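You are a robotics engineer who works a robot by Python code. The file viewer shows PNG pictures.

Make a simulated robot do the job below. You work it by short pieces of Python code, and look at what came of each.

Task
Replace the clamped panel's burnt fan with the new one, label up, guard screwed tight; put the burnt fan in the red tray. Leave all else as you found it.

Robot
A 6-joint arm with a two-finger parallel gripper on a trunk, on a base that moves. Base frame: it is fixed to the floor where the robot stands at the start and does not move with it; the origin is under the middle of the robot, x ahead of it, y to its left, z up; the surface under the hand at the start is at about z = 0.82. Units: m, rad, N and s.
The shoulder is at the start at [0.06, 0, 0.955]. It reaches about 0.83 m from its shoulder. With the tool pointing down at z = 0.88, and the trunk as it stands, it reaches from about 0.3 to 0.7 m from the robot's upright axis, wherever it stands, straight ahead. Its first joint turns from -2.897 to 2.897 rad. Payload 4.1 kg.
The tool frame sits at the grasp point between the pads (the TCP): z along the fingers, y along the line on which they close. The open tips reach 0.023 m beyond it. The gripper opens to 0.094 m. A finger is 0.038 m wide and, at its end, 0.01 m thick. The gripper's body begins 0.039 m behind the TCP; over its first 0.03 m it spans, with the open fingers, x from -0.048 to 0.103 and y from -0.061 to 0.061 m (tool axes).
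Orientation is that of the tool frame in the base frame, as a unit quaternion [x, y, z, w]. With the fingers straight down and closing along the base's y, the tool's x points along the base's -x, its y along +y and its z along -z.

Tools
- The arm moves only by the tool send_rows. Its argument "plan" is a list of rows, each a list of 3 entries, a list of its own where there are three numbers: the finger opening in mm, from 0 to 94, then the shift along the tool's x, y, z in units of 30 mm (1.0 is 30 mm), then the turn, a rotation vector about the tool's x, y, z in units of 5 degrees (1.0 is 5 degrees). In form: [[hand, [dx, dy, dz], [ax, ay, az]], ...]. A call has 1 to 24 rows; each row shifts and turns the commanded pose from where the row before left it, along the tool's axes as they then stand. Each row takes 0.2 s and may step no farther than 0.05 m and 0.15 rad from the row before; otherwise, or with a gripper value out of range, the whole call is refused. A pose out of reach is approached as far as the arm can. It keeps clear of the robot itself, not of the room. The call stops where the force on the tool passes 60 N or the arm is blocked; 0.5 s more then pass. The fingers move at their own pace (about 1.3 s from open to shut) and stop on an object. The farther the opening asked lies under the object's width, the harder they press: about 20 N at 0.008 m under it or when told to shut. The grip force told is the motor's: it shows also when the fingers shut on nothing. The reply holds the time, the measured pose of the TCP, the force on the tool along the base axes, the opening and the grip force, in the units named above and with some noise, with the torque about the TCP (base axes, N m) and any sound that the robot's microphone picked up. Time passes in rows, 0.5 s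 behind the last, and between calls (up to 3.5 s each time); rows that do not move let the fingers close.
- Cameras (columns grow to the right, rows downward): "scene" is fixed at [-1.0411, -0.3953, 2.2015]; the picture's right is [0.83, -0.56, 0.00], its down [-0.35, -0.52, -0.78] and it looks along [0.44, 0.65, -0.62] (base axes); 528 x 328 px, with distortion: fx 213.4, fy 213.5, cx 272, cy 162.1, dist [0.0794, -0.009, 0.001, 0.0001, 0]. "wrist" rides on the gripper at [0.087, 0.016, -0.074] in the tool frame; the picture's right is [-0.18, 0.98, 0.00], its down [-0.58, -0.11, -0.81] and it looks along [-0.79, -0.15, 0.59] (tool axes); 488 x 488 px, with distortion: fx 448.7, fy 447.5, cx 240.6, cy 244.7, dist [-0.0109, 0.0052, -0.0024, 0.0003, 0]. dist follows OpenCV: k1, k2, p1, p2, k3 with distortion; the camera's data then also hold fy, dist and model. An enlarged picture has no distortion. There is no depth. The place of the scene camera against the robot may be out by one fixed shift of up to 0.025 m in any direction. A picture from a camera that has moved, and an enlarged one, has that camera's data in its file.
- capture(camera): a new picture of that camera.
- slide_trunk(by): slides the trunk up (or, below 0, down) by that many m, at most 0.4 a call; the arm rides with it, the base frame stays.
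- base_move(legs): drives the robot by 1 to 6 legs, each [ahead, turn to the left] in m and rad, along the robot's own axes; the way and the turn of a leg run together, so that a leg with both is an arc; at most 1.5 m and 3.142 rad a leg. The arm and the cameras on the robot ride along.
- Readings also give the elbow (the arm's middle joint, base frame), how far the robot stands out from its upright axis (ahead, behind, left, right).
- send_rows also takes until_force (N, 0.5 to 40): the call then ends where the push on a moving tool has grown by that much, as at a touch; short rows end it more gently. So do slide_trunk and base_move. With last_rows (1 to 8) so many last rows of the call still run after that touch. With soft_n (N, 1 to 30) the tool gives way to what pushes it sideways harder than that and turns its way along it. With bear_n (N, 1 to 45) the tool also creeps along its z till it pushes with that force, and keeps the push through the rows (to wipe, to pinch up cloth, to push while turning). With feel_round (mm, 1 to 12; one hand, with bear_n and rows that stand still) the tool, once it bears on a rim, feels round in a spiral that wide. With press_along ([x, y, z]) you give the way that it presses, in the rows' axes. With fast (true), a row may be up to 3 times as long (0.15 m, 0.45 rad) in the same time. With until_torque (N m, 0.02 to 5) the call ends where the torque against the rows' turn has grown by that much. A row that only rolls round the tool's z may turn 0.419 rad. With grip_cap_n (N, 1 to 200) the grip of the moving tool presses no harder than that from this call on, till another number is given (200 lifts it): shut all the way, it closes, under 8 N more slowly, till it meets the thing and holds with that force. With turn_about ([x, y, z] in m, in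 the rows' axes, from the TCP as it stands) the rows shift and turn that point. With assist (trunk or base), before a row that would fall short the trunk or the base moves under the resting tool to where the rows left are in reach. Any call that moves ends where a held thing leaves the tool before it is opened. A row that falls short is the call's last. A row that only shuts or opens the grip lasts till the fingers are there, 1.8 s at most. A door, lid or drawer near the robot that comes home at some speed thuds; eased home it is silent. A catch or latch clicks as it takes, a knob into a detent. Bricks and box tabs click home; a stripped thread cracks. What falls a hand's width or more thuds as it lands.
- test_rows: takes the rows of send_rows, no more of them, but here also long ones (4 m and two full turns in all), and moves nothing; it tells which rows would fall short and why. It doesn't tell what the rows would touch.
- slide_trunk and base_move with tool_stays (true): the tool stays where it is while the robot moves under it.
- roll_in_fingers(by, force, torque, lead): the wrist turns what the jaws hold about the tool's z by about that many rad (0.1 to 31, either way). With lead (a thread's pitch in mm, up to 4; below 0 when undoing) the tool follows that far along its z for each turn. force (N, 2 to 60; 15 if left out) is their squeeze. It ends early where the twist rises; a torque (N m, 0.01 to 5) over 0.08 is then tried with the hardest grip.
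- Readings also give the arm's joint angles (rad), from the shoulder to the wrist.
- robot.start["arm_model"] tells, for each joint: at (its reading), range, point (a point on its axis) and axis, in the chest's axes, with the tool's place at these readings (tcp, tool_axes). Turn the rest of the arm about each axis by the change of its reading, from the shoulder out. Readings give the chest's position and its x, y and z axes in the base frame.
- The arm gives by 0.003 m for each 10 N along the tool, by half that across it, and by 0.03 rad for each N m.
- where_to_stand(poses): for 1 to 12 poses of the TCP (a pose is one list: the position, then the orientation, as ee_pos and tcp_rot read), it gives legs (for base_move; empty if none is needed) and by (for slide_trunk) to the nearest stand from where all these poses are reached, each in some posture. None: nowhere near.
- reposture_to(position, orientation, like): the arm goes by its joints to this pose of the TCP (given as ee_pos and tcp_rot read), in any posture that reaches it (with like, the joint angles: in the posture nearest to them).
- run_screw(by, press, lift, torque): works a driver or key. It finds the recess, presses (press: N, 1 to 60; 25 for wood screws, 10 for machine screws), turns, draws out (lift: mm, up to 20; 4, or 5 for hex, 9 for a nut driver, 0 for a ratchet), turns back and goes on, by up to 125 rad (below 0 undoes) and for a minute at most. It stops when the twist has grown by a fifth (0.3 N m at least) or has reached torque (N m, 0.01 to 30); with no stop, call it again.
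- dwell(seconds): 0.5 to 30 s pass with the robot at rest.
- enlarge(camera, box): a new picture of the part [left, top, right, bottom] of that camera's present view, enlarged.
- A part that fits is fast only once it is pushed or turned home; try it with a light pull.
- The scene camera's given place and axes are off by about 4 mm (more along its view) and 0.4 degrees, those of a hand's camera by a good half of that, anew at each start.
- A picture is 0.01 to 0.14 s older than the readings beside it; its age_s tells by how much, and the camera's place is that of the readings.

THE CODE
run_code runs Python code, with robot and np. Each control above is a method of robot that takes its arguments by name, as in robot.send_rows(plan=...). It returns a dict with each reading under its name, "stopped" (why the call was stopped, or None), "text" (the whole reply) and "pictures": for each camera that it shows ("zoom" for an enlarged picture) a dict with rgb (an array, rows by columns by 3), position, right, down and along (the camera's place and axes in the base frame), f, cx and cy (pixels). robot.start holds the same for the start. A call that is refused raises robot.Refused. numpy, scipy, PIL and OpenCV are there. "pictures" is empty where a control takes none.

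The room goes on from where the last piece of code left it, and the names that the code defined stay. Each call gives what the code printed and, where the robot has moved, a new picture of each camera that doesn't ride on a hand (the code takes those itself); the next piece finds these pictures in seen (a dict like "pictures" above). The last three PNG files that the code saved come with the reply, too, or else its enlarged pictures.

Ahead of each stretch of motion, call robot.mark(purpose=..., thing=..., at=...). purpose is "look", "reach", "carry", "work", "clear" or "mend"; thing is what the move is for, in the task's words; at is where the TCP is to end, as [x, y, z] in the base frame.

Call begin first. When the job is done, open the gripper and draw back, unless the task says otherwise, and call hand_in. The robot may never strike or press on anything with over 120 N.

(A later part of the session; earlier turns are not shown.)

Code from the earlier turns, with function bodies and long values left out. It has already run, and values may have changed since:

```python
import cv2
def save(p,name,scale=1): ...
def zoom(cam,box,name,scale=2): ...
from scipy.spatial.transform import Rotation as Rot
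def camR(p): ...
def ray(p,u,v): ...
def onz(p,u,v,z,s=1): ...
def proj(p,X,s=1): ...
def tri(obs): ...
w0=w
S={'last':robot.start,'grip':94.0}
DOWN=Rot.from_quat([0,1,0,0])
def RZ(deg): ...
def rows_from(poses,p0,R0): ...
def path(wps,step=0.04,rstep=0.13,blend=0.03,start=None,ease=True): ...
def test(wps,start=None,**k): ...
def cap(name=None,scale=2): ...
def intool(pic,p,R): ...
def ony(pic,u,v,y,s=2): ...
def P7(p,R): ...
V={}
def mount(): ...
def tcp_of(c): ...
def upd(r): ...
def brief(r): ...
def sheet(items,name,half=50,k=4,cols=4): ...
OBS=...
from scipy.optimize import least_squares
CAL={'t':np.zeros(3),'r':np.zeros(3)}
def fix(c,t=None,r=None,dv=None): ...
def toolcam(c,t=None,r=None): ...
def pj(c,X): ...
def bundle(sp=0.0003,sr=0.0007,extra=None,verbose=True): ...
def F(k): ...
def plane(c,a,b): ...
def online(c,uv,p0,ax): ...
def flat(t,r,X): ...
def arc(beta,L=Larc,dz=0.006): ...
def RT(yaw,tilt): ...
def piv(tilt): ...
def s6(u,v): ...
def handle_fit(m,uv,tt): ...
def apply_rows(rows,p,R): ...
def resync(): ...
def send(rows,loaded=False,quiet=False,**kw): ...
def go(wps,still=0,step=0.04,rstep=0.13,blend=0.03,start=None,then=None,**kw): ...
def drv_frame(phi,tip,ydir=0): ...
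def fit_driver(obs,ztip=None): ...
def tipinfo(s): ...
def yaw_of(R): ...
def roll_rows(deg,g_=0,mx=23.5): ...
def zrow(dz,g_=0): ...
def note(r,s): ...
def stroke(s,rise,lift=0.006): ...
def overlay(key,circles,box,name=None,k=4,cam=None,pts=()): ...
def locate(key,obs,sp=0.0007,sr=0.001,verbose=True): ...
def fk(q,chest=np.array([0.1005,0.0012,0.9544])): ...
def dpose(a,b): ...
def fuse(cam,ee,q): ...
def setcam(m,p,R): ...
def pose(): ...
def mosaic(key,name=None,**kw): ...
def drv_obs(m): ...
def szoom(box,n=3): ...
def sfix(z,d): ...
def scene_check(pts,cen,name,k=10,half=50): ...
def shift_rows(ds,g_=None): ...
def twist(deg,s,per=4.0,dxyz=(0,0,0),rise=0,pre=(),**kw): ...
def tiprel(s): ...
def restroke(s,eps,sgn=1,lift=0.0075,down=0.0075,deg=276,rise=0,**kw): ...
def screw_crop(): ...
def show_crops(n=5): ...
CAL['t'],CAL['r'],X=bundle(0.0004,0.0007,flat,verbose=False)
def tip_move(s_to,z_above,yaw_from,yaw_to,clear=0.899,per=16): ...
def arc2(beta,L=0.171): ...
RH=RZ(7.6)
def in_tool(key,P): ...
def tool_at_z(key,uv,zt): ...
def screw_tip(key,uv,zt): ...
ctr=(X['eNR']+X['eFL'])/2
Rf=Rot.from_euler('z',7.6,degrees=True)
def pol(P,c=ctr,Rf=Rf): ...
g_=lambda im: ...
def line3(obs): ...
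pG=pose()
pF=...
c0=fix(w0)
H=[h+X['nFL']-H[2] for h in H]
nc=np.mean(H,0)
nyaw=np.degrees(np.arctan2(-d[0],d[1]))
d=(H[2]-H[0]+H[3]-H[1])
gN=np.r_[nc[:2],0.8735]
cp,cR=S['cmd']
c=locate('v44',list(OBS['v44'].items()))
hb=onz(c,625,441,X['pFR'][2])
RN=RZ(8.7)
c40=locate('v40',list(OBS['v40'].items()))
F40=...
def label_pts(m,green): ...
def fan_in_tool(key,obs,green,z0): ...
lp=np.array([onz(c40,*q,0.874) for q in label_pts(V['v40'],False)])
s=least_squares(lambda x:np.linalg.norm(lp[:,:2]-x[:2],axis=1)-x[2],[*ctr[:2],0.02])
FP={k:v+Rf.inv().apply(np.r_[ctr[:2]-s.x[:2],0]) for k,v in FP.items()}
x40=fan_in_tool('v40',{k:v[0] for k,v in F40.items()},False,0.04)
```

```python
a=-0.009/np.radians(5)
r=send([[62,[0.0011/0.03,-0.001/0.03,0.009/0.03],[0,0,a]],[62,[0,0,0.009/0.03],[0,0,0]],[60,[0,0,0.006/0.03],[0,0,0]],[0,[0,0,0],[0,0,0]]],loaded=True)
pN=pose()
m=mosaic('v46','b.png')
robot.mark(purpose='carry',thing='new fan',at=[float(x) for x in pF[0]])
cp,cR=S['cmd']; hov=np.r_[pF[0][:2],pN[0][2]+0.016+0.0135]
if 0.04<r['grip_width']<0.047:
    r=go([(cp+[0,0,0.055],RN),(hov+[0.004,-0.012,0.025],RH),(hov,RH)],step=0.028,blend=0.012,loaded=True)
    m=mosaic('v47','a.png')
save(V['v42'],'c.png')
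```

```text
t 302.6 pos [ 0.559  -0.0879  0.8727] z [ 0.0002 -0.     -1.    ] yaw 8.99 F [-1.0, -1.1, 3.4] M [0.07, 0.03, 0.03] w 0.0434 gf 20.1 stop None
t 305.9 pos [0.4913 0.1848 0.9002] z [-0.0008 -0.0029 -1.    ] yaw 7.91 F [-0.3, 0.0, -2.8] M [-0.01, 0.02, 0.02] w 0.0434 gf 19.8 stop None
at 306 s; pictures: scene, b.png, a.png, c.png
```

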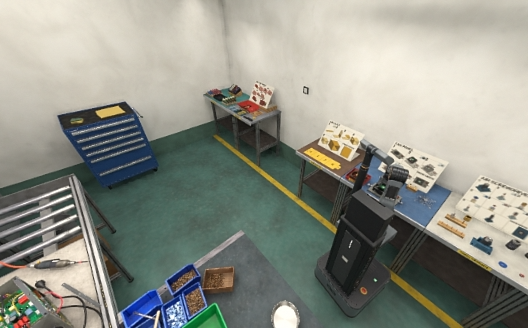

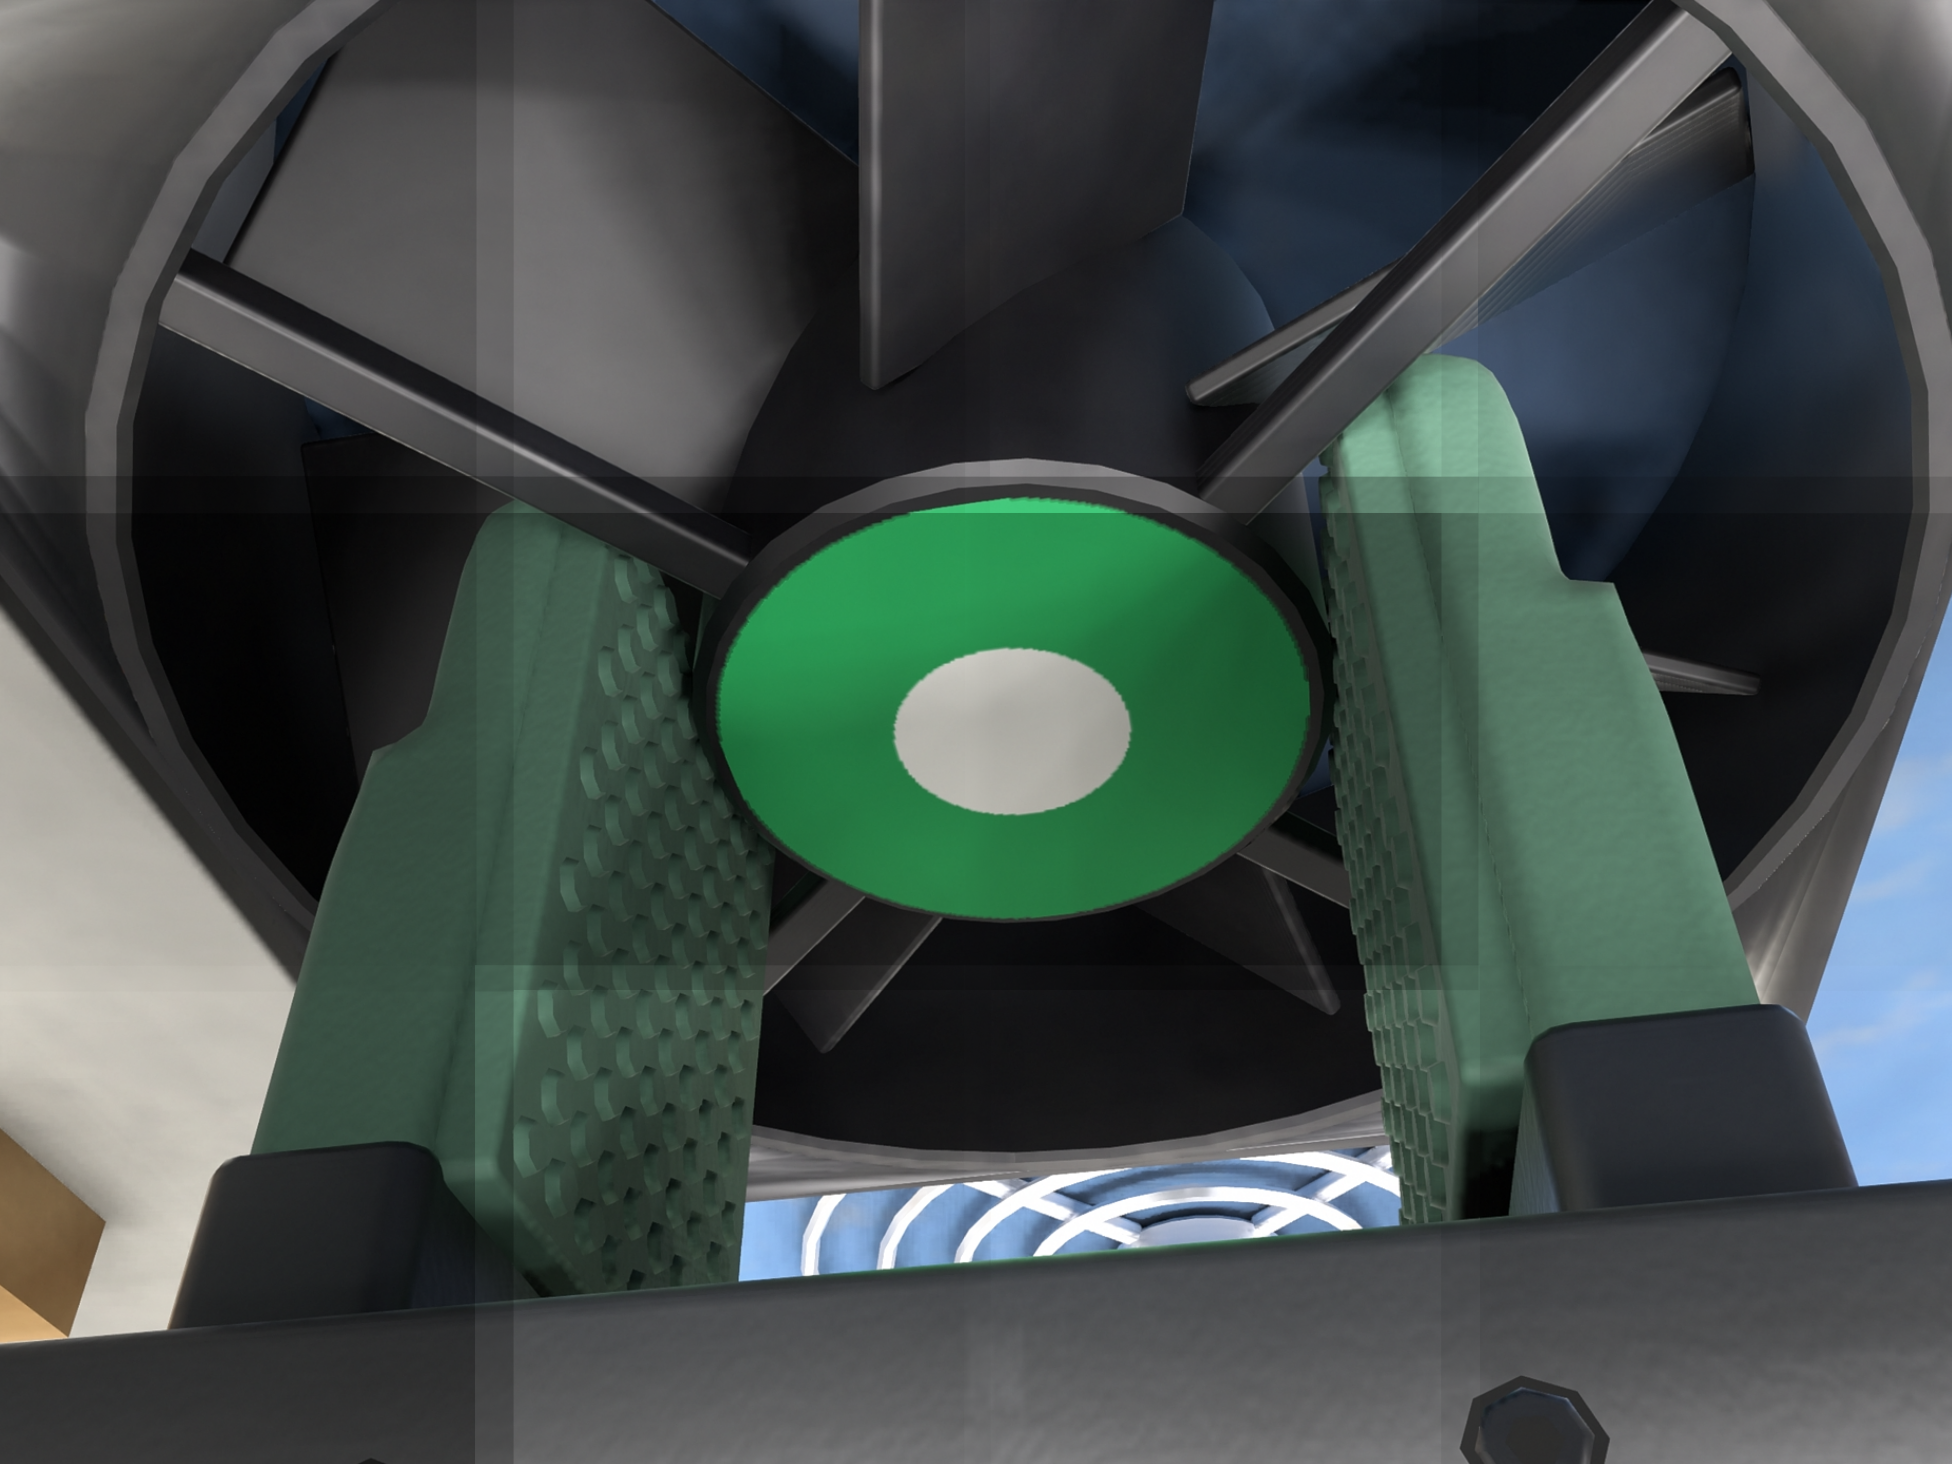

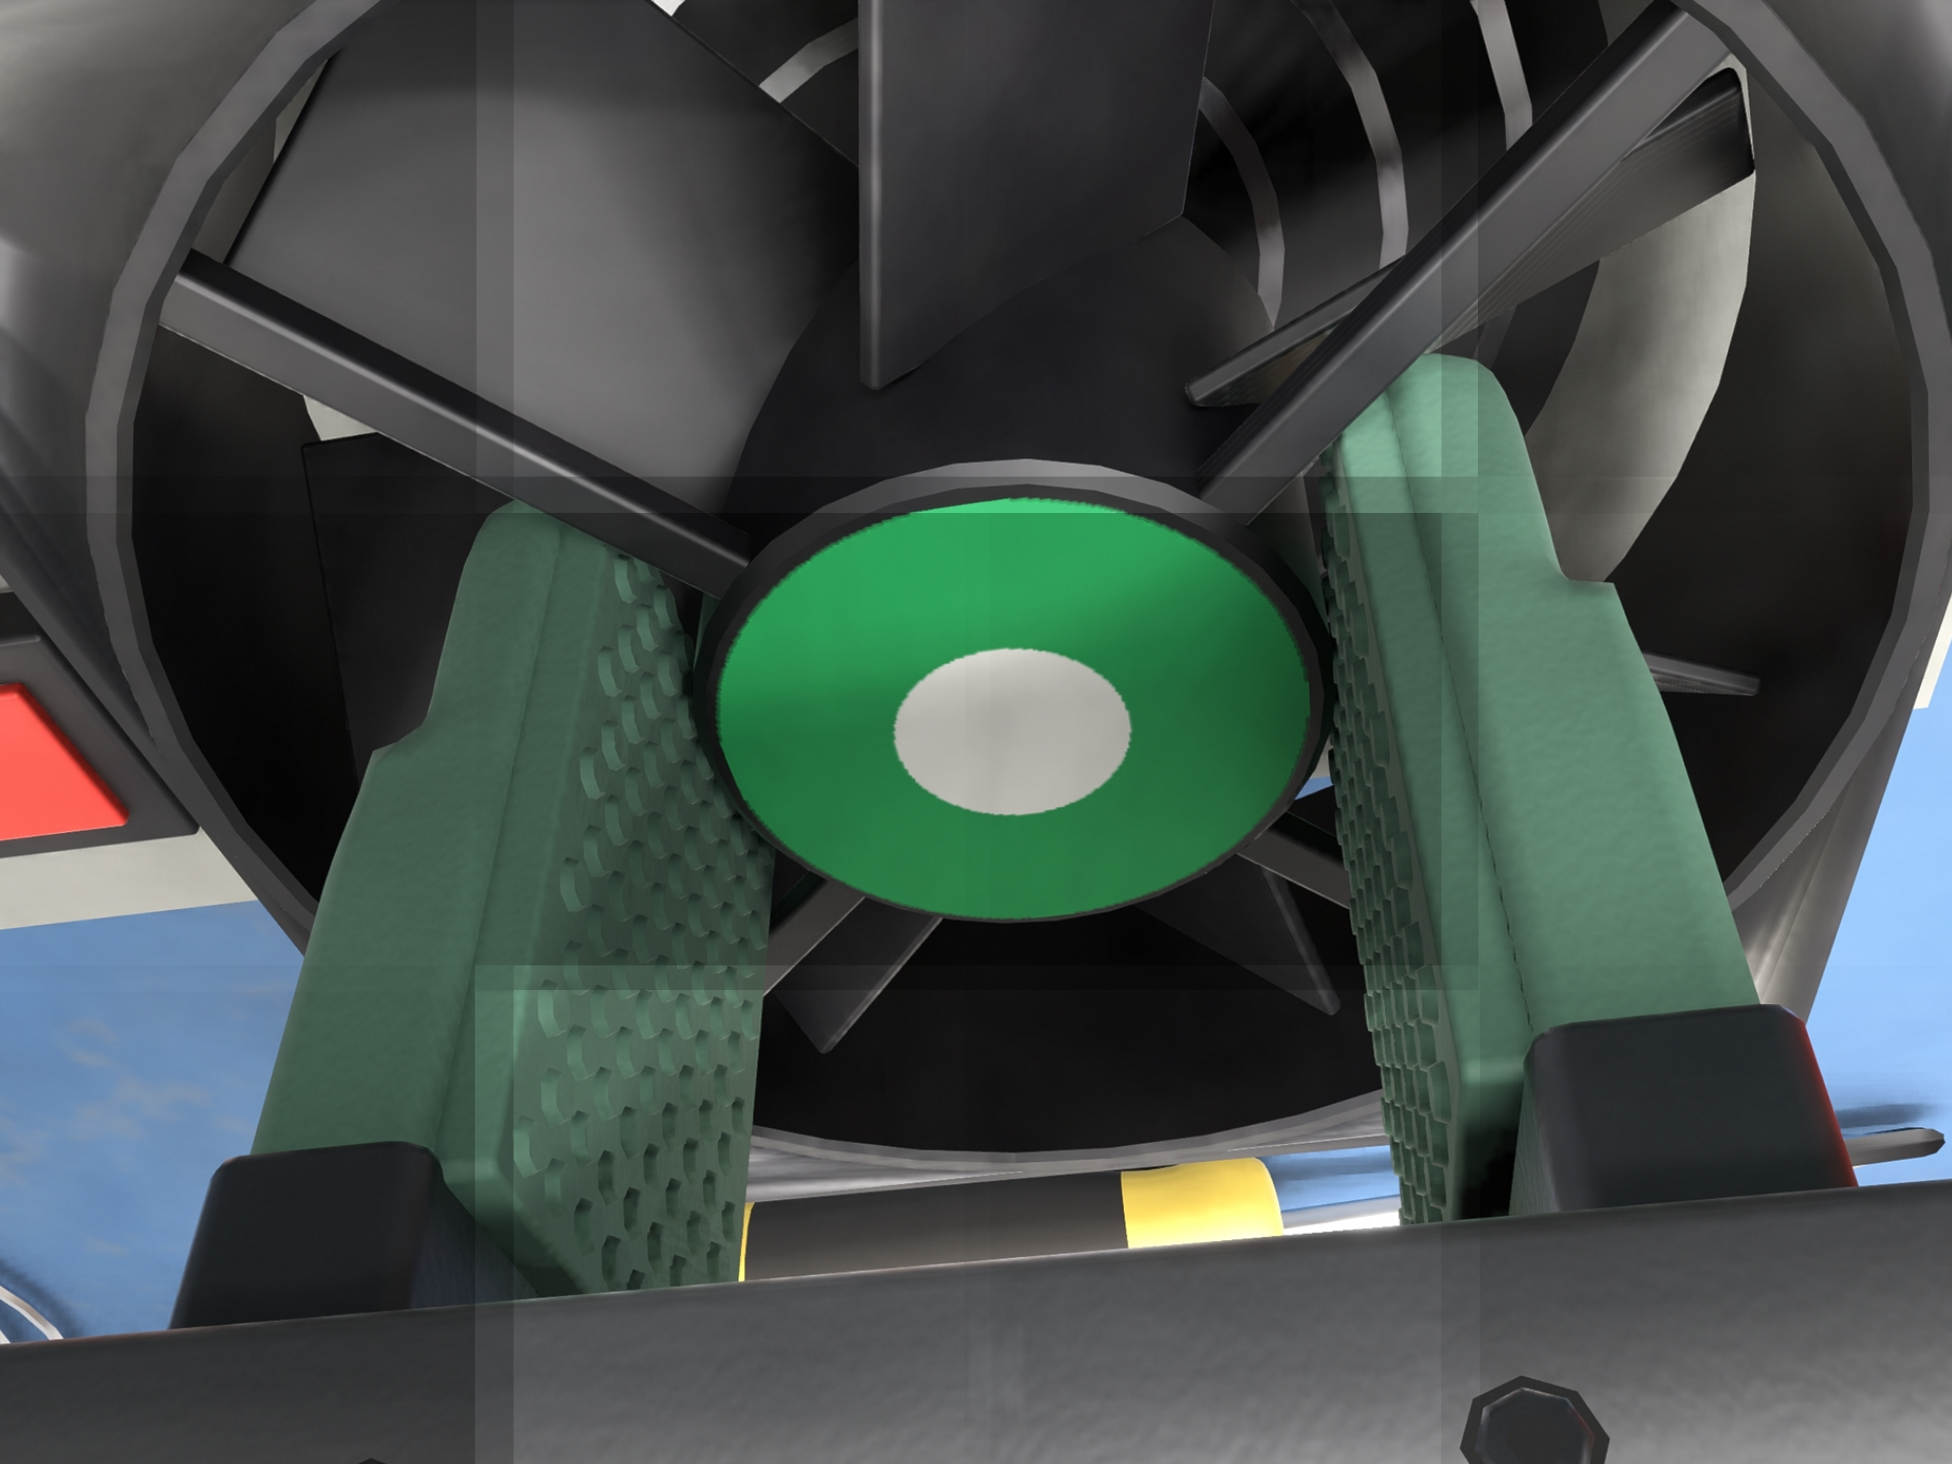

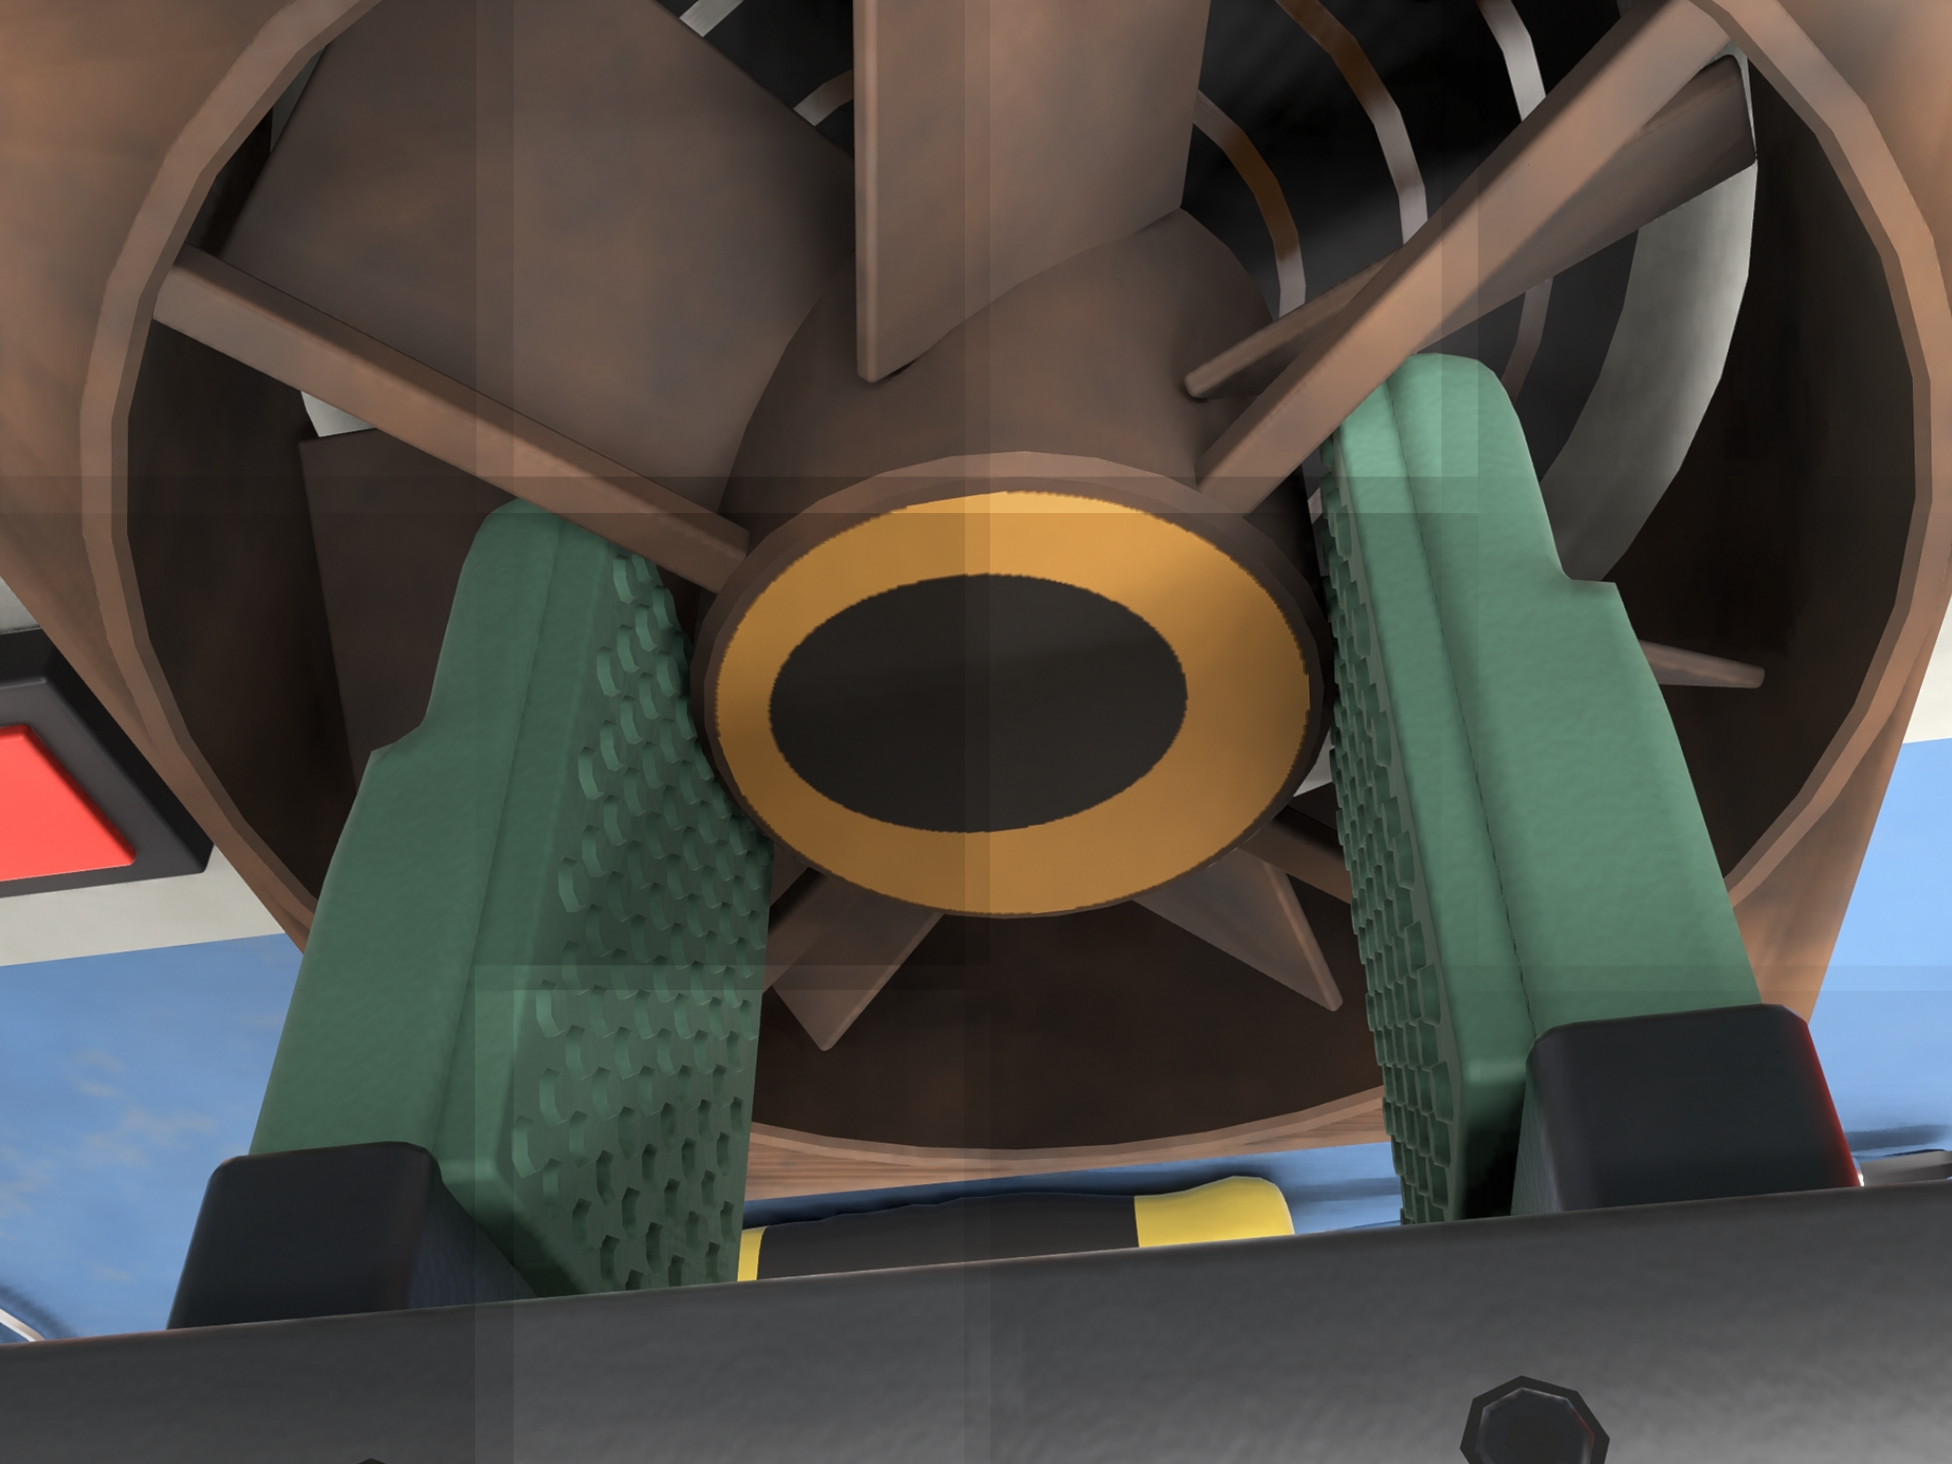

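```python
x42=fan_in_tool('v42',dict(f1=(152,319),f2=(872,381),f3=(1335,1010),f4=(826,1050),f6=(299,442),f7=(1185,379)),False,0.015)
x47=fan_in_tool('v47',dict(f1=(159,323),f2=(876,388),f3=(1333,1014),f4=(825,1053),f6=(302,446),f7=(1186,386)),True,0.015)
OBS['v42']=dict(r1=(135,863),r0=(25,725)); OBS['v47']=dict(r1=(129,823),r0=(21,684),pFL=(1928,707)); OBS['v41']=dict(r1=s6(67,550))
OBS['v40']['r0']=(79,600); OBS['v44']['r0']=(145,312); OBS['v38']['r0']=(115,559)
t,r_,X2=bundle(0.0004,0.0007,flat,verbose=False); print(t,r_); CAL['t'],CAL['r'],X=t,r_,X2
ctr=(X['eNR']+X['eFL'])/2; print(ctr,np.degrees(np.arctan2(*(X['eFL']-X['eNR'])[1::-1]))-45,np.degrees(np.arctan2(*(X['pFL']-X['pFR'])[1::-1]))-90)
def fan_world(key,x):
    locate(key,list(OBS[key].items()),sp=0.0005,sr=0.0008); p,R=tcp_of(V[key]); d=V[key]['dv']; R=Rot.from_rotvec(d[3:])*R; p=p+d[:3]
    Rw=R*Rot.from_rotvec(x[3:])*DOWN; cw=p+R.apply(x[:3]); b=cw+Rw.apply([0,0,-0.038]); print('   top',cw,'bottom',b,'rpy',Rw.as_euler('xyz',degrees=True).round(2)); return b,Rw
b41=fan_world('v41',x42); b42=fan_world('v42',x42); b47=fan_world('v47',x47); b40=fan_world('v40',x40)
```

```text
v42 centre mm [-0.46 -0.14 14.18] rot mrad [-2.7  0.9 -3.7] res [ 0.3  0.1 -0.2 -0.9 -0.7  0.6  0.1 -0.8 -0.1  1.5  1.2  0. ] label -0.05 0.3
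v47 centre mm [-1.08 -0.18 14.31] rot mrad [-2.6  0.4  0.5] res [ 0.4  0.9 -0.8 -1.1 -1.1  0.4  0.  -1.2 -0.   1.1  1.5  0.5] label -0.16 0.29
[ 0.0006 -0.0025  0.0016] [ 0.0039  0.0033 -0.    ]
[0.4903 0.1832 0.8769] 7.501603811377194 7.559269161562042
v41 pose correction [-0.02  0.01 -0.03  0.01  0.01 -0.  ] res [ 0. -0.]
   top [0.4908 0.1838 0.8744] bottom [0.4908 0.1839 0.8364] rpy [0.18 0.05 7.88]
v42 pose correction [ 0.08 -0.13 -0.09  0.    0.03 -0.05] res [-0.6 -0.6  0.5  0.6]
   top [0.4908 0.1834 0.8818] bottom [0.4907 0.1836 0.8438] rpy [0.18 0.1  7.93]
v47 pose correction [-0.27  0.2   0.11 -0.14  0.05  0.23] res [-0.3  0.   0.2  0.2  0.2 -0.3]
   top [0.4921 0.185  0.886 ] bottom [0.4921 0.185  0.848 ] rpy [-0.02  0.09  7.89]
v40 pose correction [ 0.22  0.17 -0.53 -0.27  0.01  0.2 ] res [-0.  -0.1 -0.2 -0.4  0.1  0.7 -0.5 -0.1  0.7 -0.2]
   top [0.4909 0.1835 0.8739] bottom [0.491  0.1835 0.8359] rpy [-0.01 -0.01  7.55]
at 306 s; pictures: none, as the robot has not moved
```

```python
rows=shift_rows([[-0.0013,-0.00145,-0.001]]+[[0,0,-0.0015]]*9); rows[0][2]=[0,0,0.15/5]
r=send(rows,loaded=True,until_force=5)
m=mosaic('v48','a.png')
z=zoom('scene',[360,160,434,206],'b.png')
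```

```text
t 307.7 pos [0.4897 0.1833 0.8953] z [-0.0005 -0.0025 -1.    ] yaw 7.49 F [0.8, 0.9, -3.1] M [-0.01, -0.02, 0.0] w 0.0434 gf 19.7 stop stopped in row 7: the force on the tool changed by as much as was asked; the commanded pose now lies on the row's line, as far along as the tool got
   > stopped in row 7: the force on the tool changed by as much as was asked; the commanded pose now lies on the row's line, as far along as the tool got
at 308 s; pictures: scene, a.png, b.png
```

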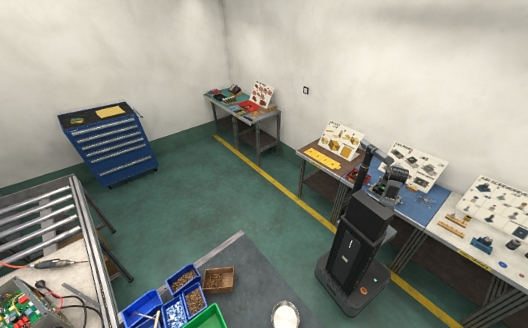

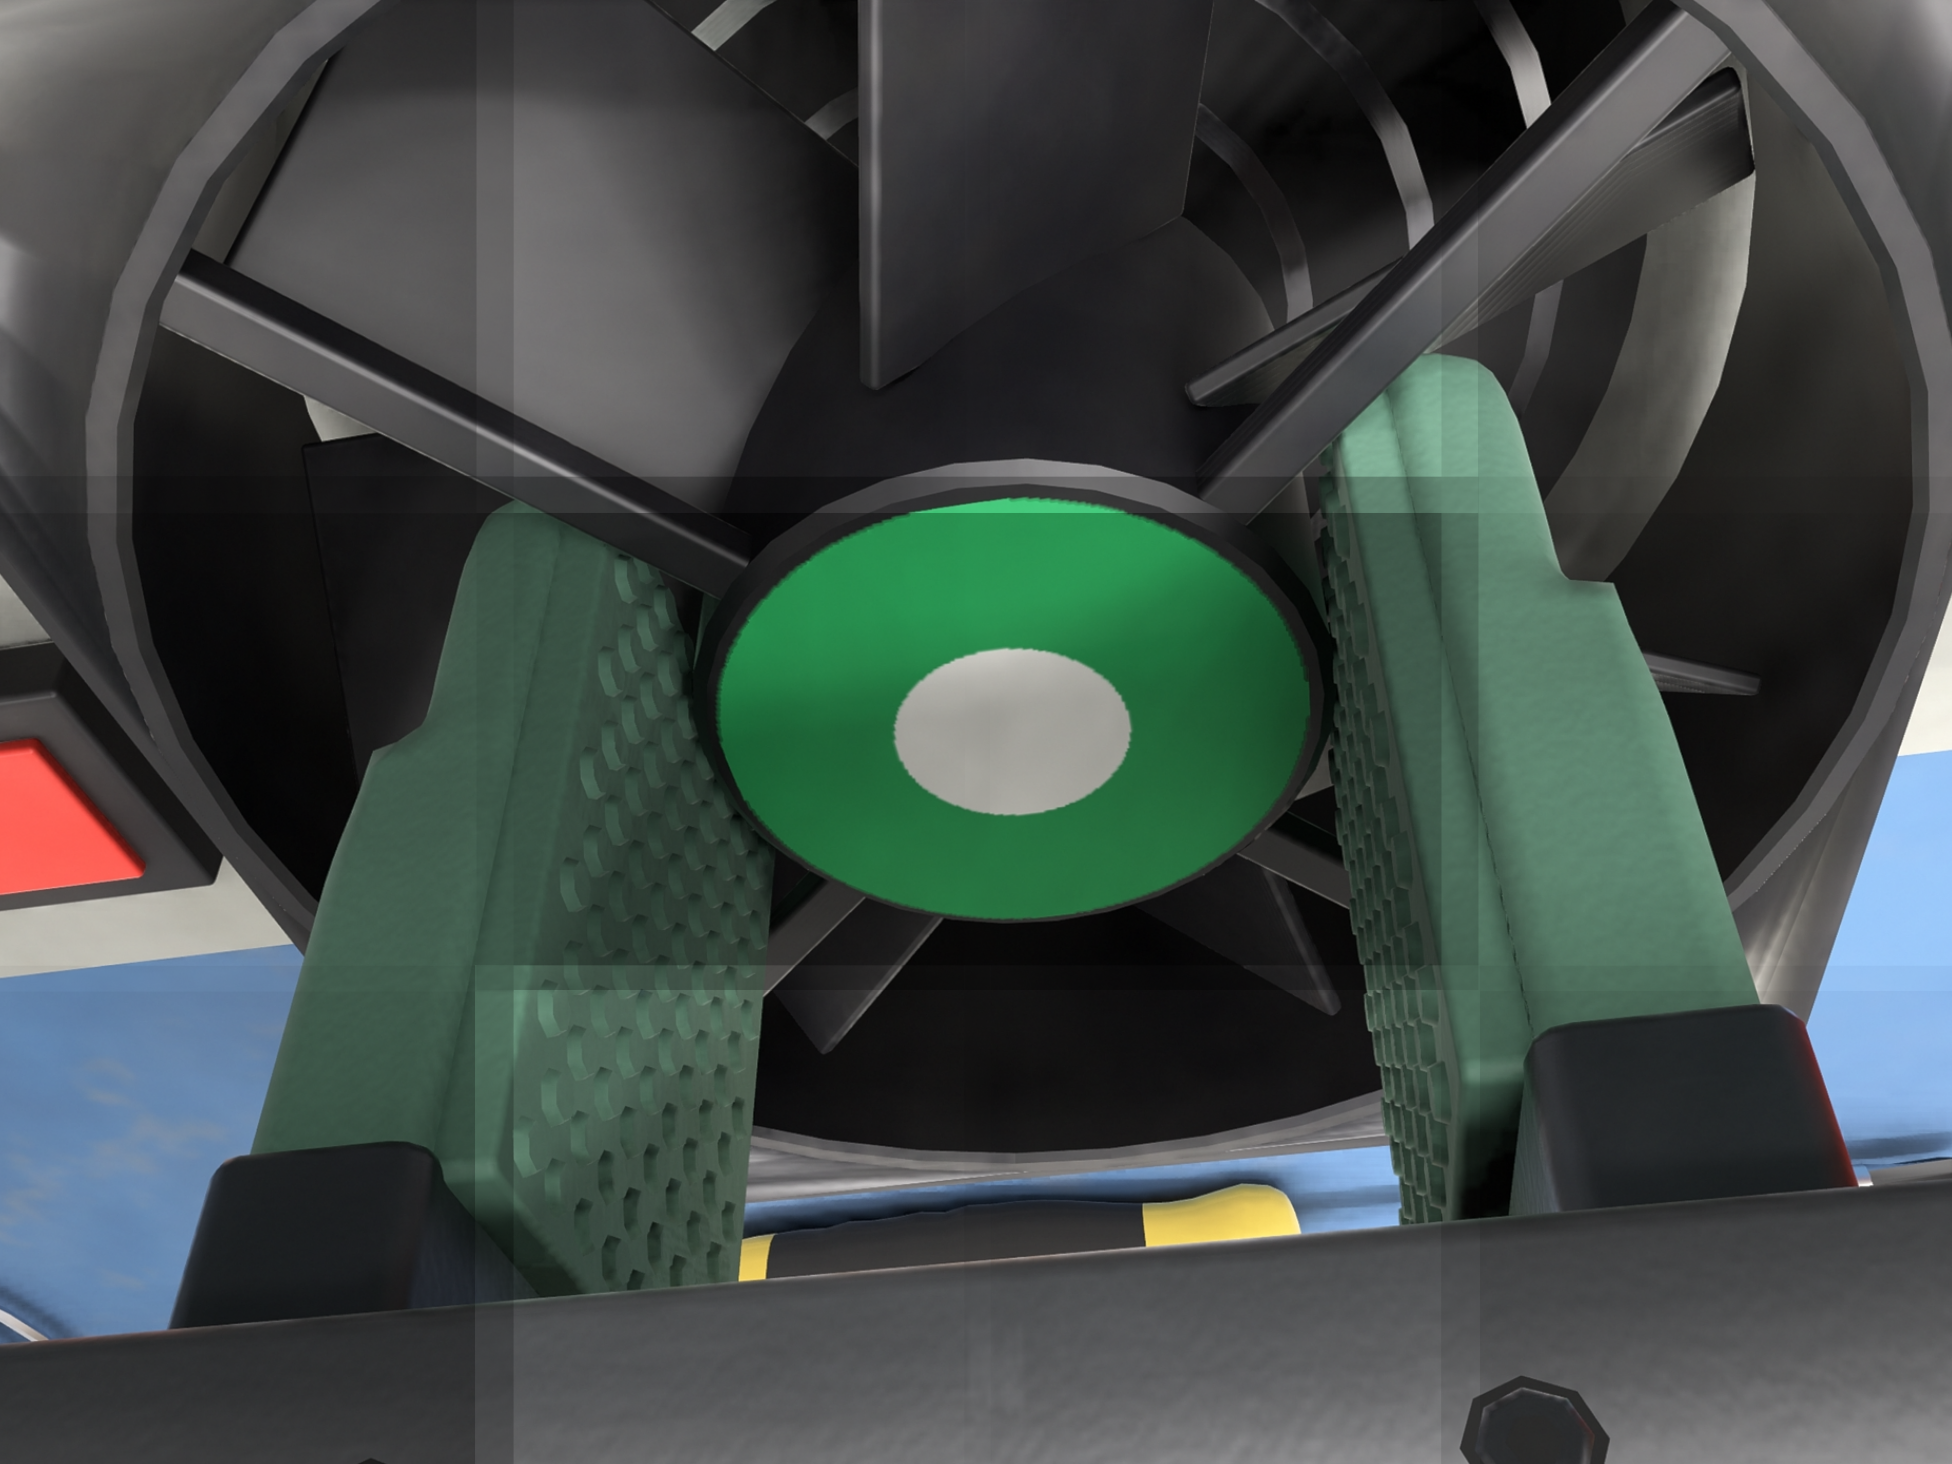

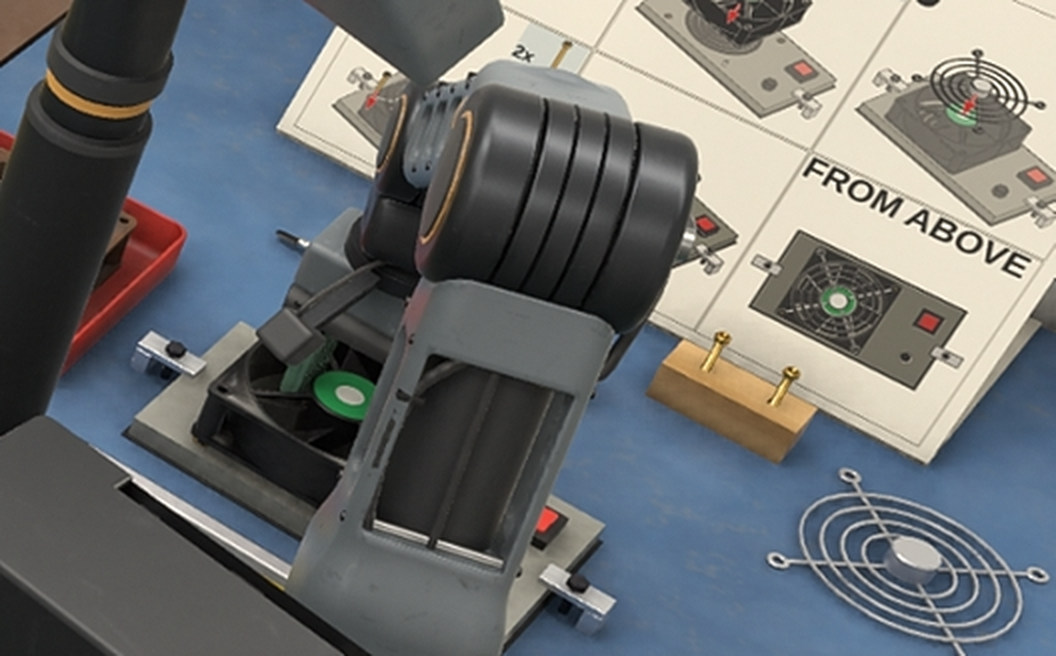

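```python
OBS['v48']=dict(r1=(146,876),r0=(37,738))
def edge_y(m,u,v0,h=12):
    col=m['rgb'][int(v0)-h:int(v0)+h,u-2:u+3].astype(float).mean(1); a=col[:,0]/col[:,2]; t=(a[:3].mean()+a[-3:].mean())/2; i=np.argmax(a<t)
    return int(v0)-h+i-1+(a[i-1]-t)/(a[i-1]-a[i])
ED={'v42':[(30,962),(250,936),(1935,740)],'v48':[(30,973),(250,949),(1935,752)],'v47':[(30,925),(220,904)],'v41':[(30,1006),(250,983),(1935,797)]}
def fan_world2(key,x):
    ed=[(u,edge_y(V[key],u,v)) for u,v in ED[key]]; e=X['pFL']-X['pFR']; n=np.array([e[1],-e[0],0])/np.linalg.norm(e[:2])
    def f(d):
        c=fix(V[key],dv=d); return np.r_[np.ravel([pj(c,X[k])-uv for k,uv in OBS[key].items()]),[(onz(c,*q,X['pFR'][2])-X['pFR'])@n/0.00012 for q in ed],d[:3]/0.0005,d[3:]/0.0008]
    s=least_squares(f,np.zeros(6),x_scale=1e-3); d=s.x; p,R=tcp_of(V[key]); R=Rot.from_rotvec(d[3:])*R; p=p+d[:3]
    Rw=R*Rot.from_rotvec(x[3:])*DOWN; b=p+R.apply(x[:3])+Rw.apply([0,0,-0.038]); print(key,(d*1e3).round(2),'bottom',(b*1e3).round(2),'rpy',Rw.as_euler('xyz',degrees=True).round(2),s.fun[:-6].round(1)); return b,Rw
for k,x in (('v41',x42),('v42',x42),('v47',x47),('v48',x47)): fan_world2(k,x)
```

```text
v41 [-0.04 -0.01 -0.1  -0.31  0.02  0.26] bottom [490.77 183.86 836.31] rpy [0.17 0.05 7.9 ] [ 0.   0.3 -0.1  0.1  0.3]
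v42 [ 0.11 -0.17 -0.17 -0.12  0.11  0.07] bottom [490.77 183.51 843.68] rpy [0.17 0.1  7.93] [-0.5 -0.4  0.5  0.7 -0.1  0.3  0.1]
v47 [-0.27  0.2   0.11 -0.11  0.1   0.21] bottom [492.07 184.95 848.  ] rpy [-0.01  0.1   7.89] [-0.3  0.1  0.2  0.3  0.2 -0.2 -0.1  0.3]
v48 [-0.15 -0.37 -0.44  0.04  0.27 -0.09] bottom [490.62 182.86 842.57] rpy [0.02 0.08 7.46] [-0.3 -1.2  0.2  1.4  0.   0.3  0. ]
at 308 s; pictures: none, as the robot has not moved
```

```python
rows=shift_rows([[0.00015,0.0007,0]]+[[0,0,-0.0015]]*6); rows[0][2]=[0,0,-0.25/5]
r=send(rows,loaded=True,until_force=6)
m=mosaic('v49','a.png')
z=zoom('scene',[360,160,434,206],'b.png')
```

```text
t 310.1 pos [0.4895 0.184  0.8886] z [ 0.0004 -0.0032 -1.    ] yaw 7.67 F [1.3, -0.5, -2.3] M [0.02, 0.01, 0.07] w 0.0434 gf 19.7 stop stopped in row 7: the force on the tool changed by as much as was asked; the commanded pose now lies on the row's line, as far along as the tool got
   > stopped in row 7: the force on the tool changed by as much as was asked; the commanded pose now lies on the row's line, as far along as the tool got
at 310 s; pictures: scene, a.png, b.png
```

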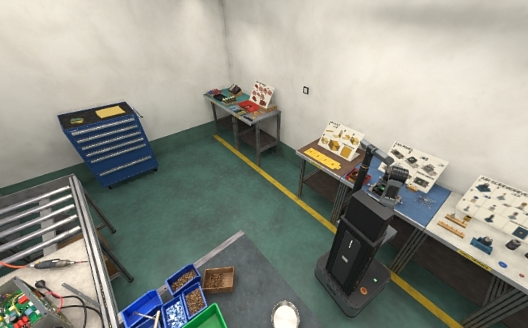

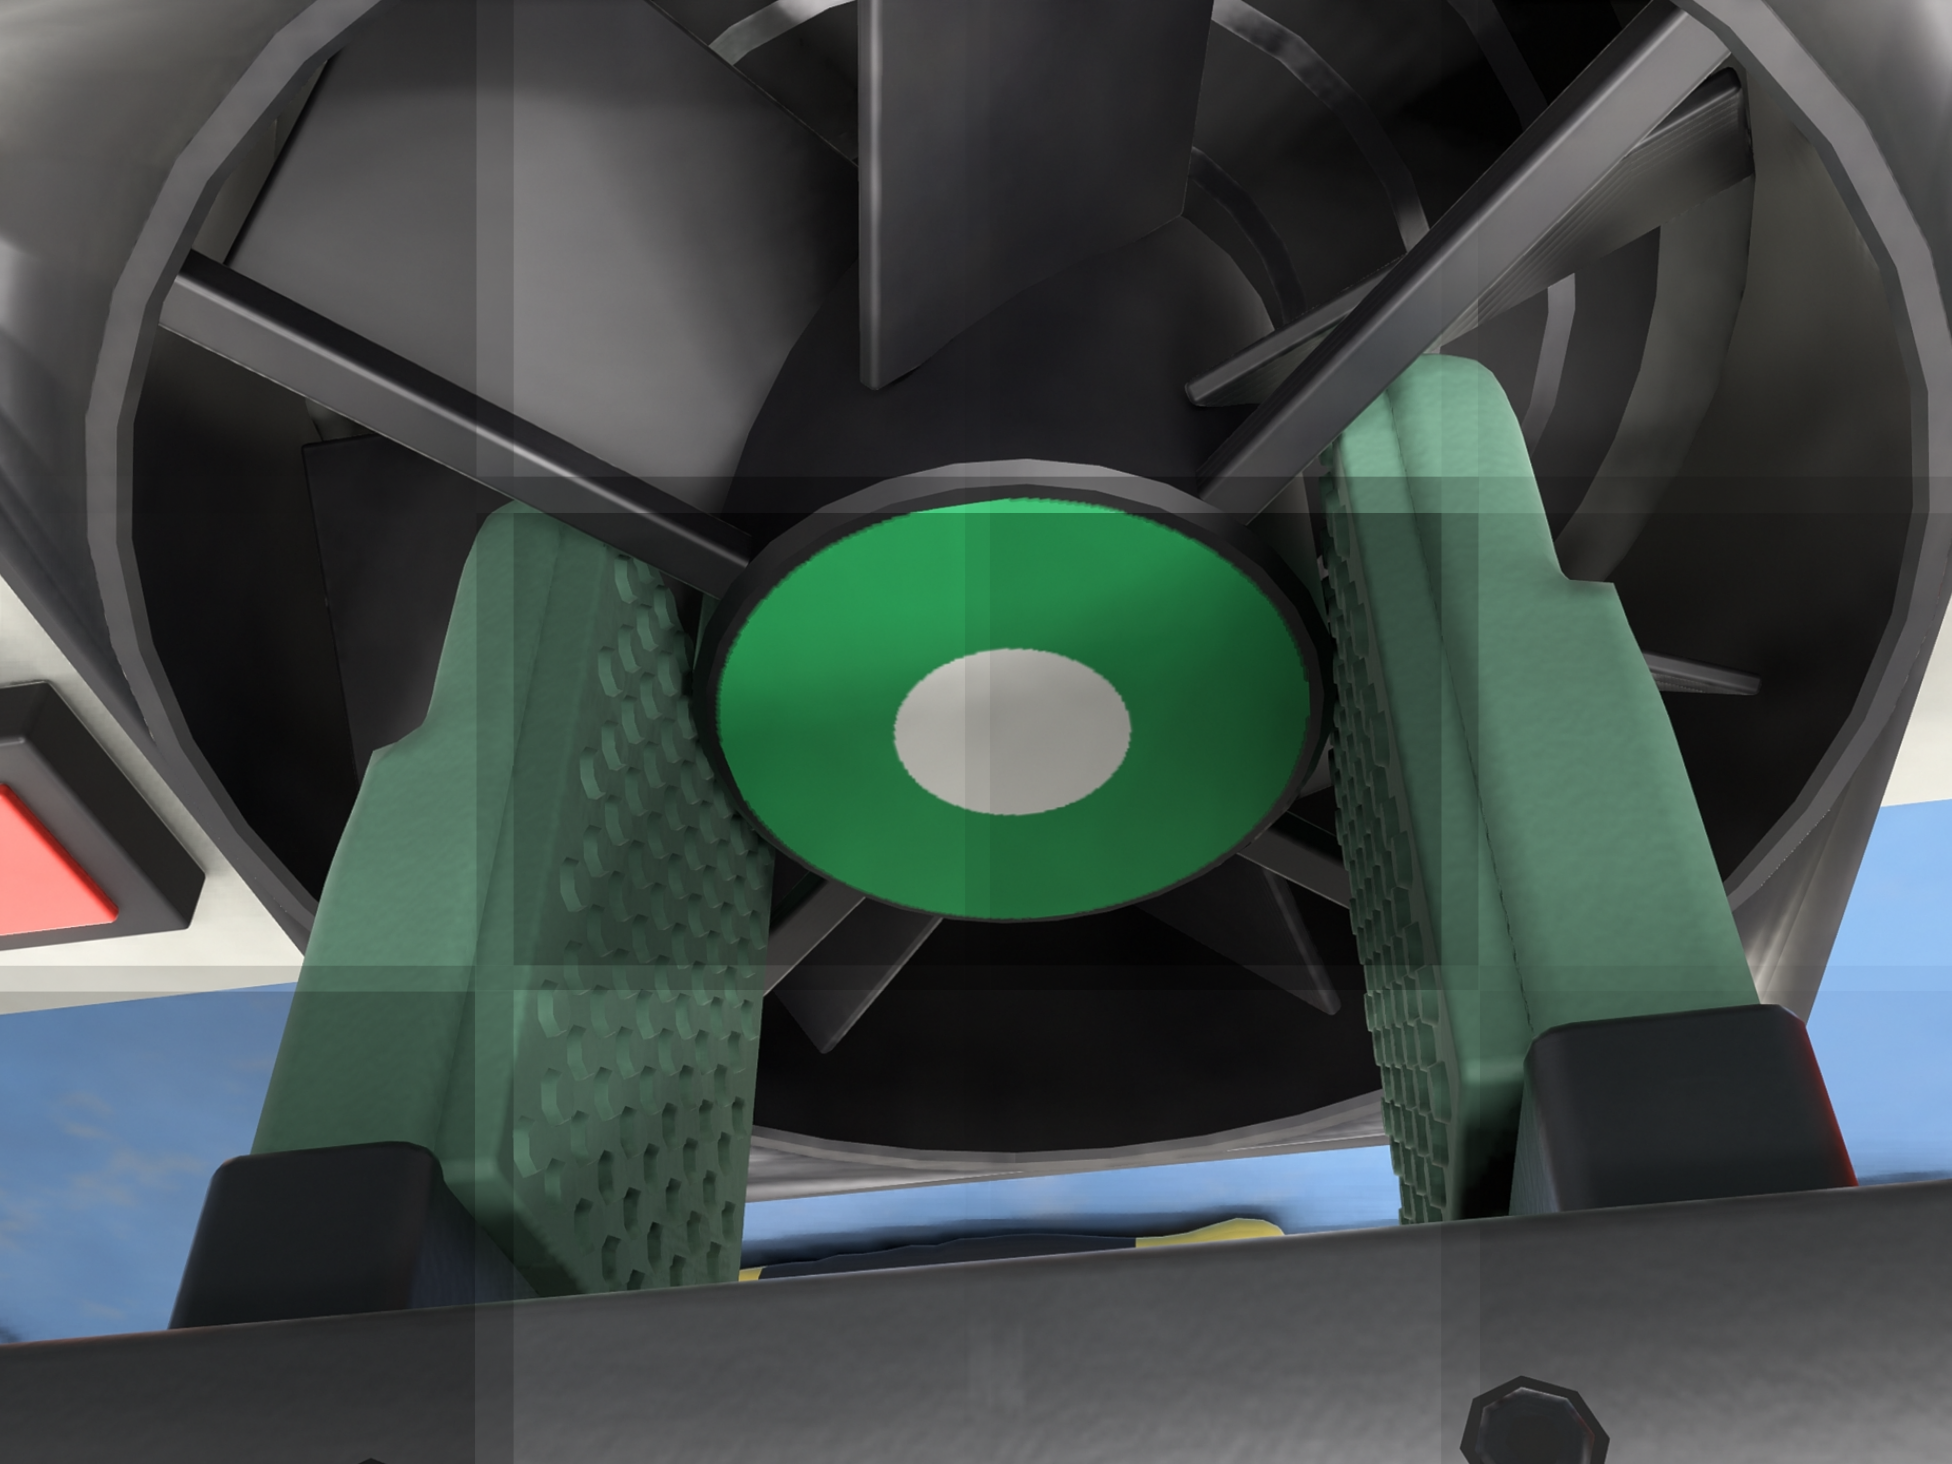

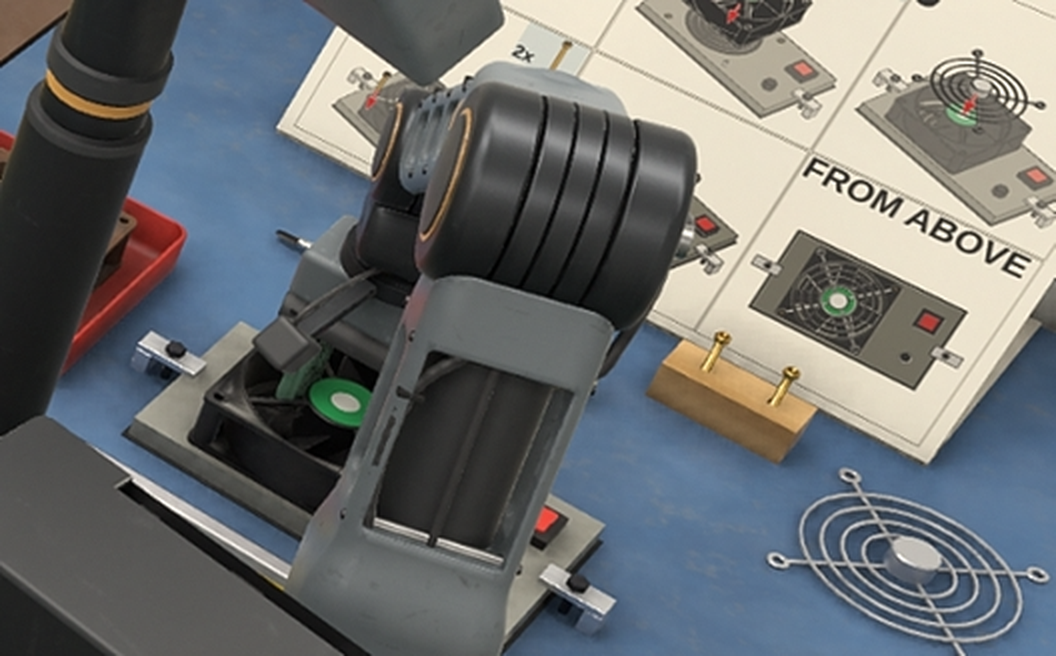

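```python
OBS['v49']=dict(r1=(119,921)); ED['v49']=[(30,1011),(1935,801)]; fan_world2('v49',x47)
r=send(zrow(-0.003)+[[60,[0,0,0],[0,0,0]]],loaded=True)
gG=pG[0]+[0,0,-0.0005]
robot.mark(purpose='reach',thing='guard',at=[float(x) for x in gG])
cp,cR=S['cmd']
r=go([(cp+[0,0,0.035],cR,60),(np.r_[cp[:2]*0.15+gG[:2]*0.85,0.92],RH,46),(gG+[-0.003,0.003,0.04],RH,42),(gG+[0,0,0.02],RH,42)],step=0.035,blend=0.012)
m=mosaic('v50','a.png')
z=zoom('scene',[360,160,434,206],'b.png')
```

```text
v49 [-0.22 -0.14 -0.03  0.21 -0.06 -0.24] bottom [490.41 183.76 836.28] rpy [-0.02  0.02  7.63] [-0.1 -0.8 -0.3 -0.2]
t 310.9 pos [0.4893 0.1824 0.8885] z [ 0.0019 -0.0007 -1.    ] yaw 7.69 F [0.3, -3.1, 6.8] M [0.03, -0.01, 0.0] w 0.0588 gf 0.2 stop None
t 314.0 pos [ 0.7061 -0.0613  0.8719] z [ 0.0014  0.0003 -1.    ] yaw 7.90 F [-0.3, 1.1, 0.4] M [0.01, 0.02, 0.0] w 0.0423 gf 0.1 stop None
at 314 s; pictures: scene, a.png, b.png
```

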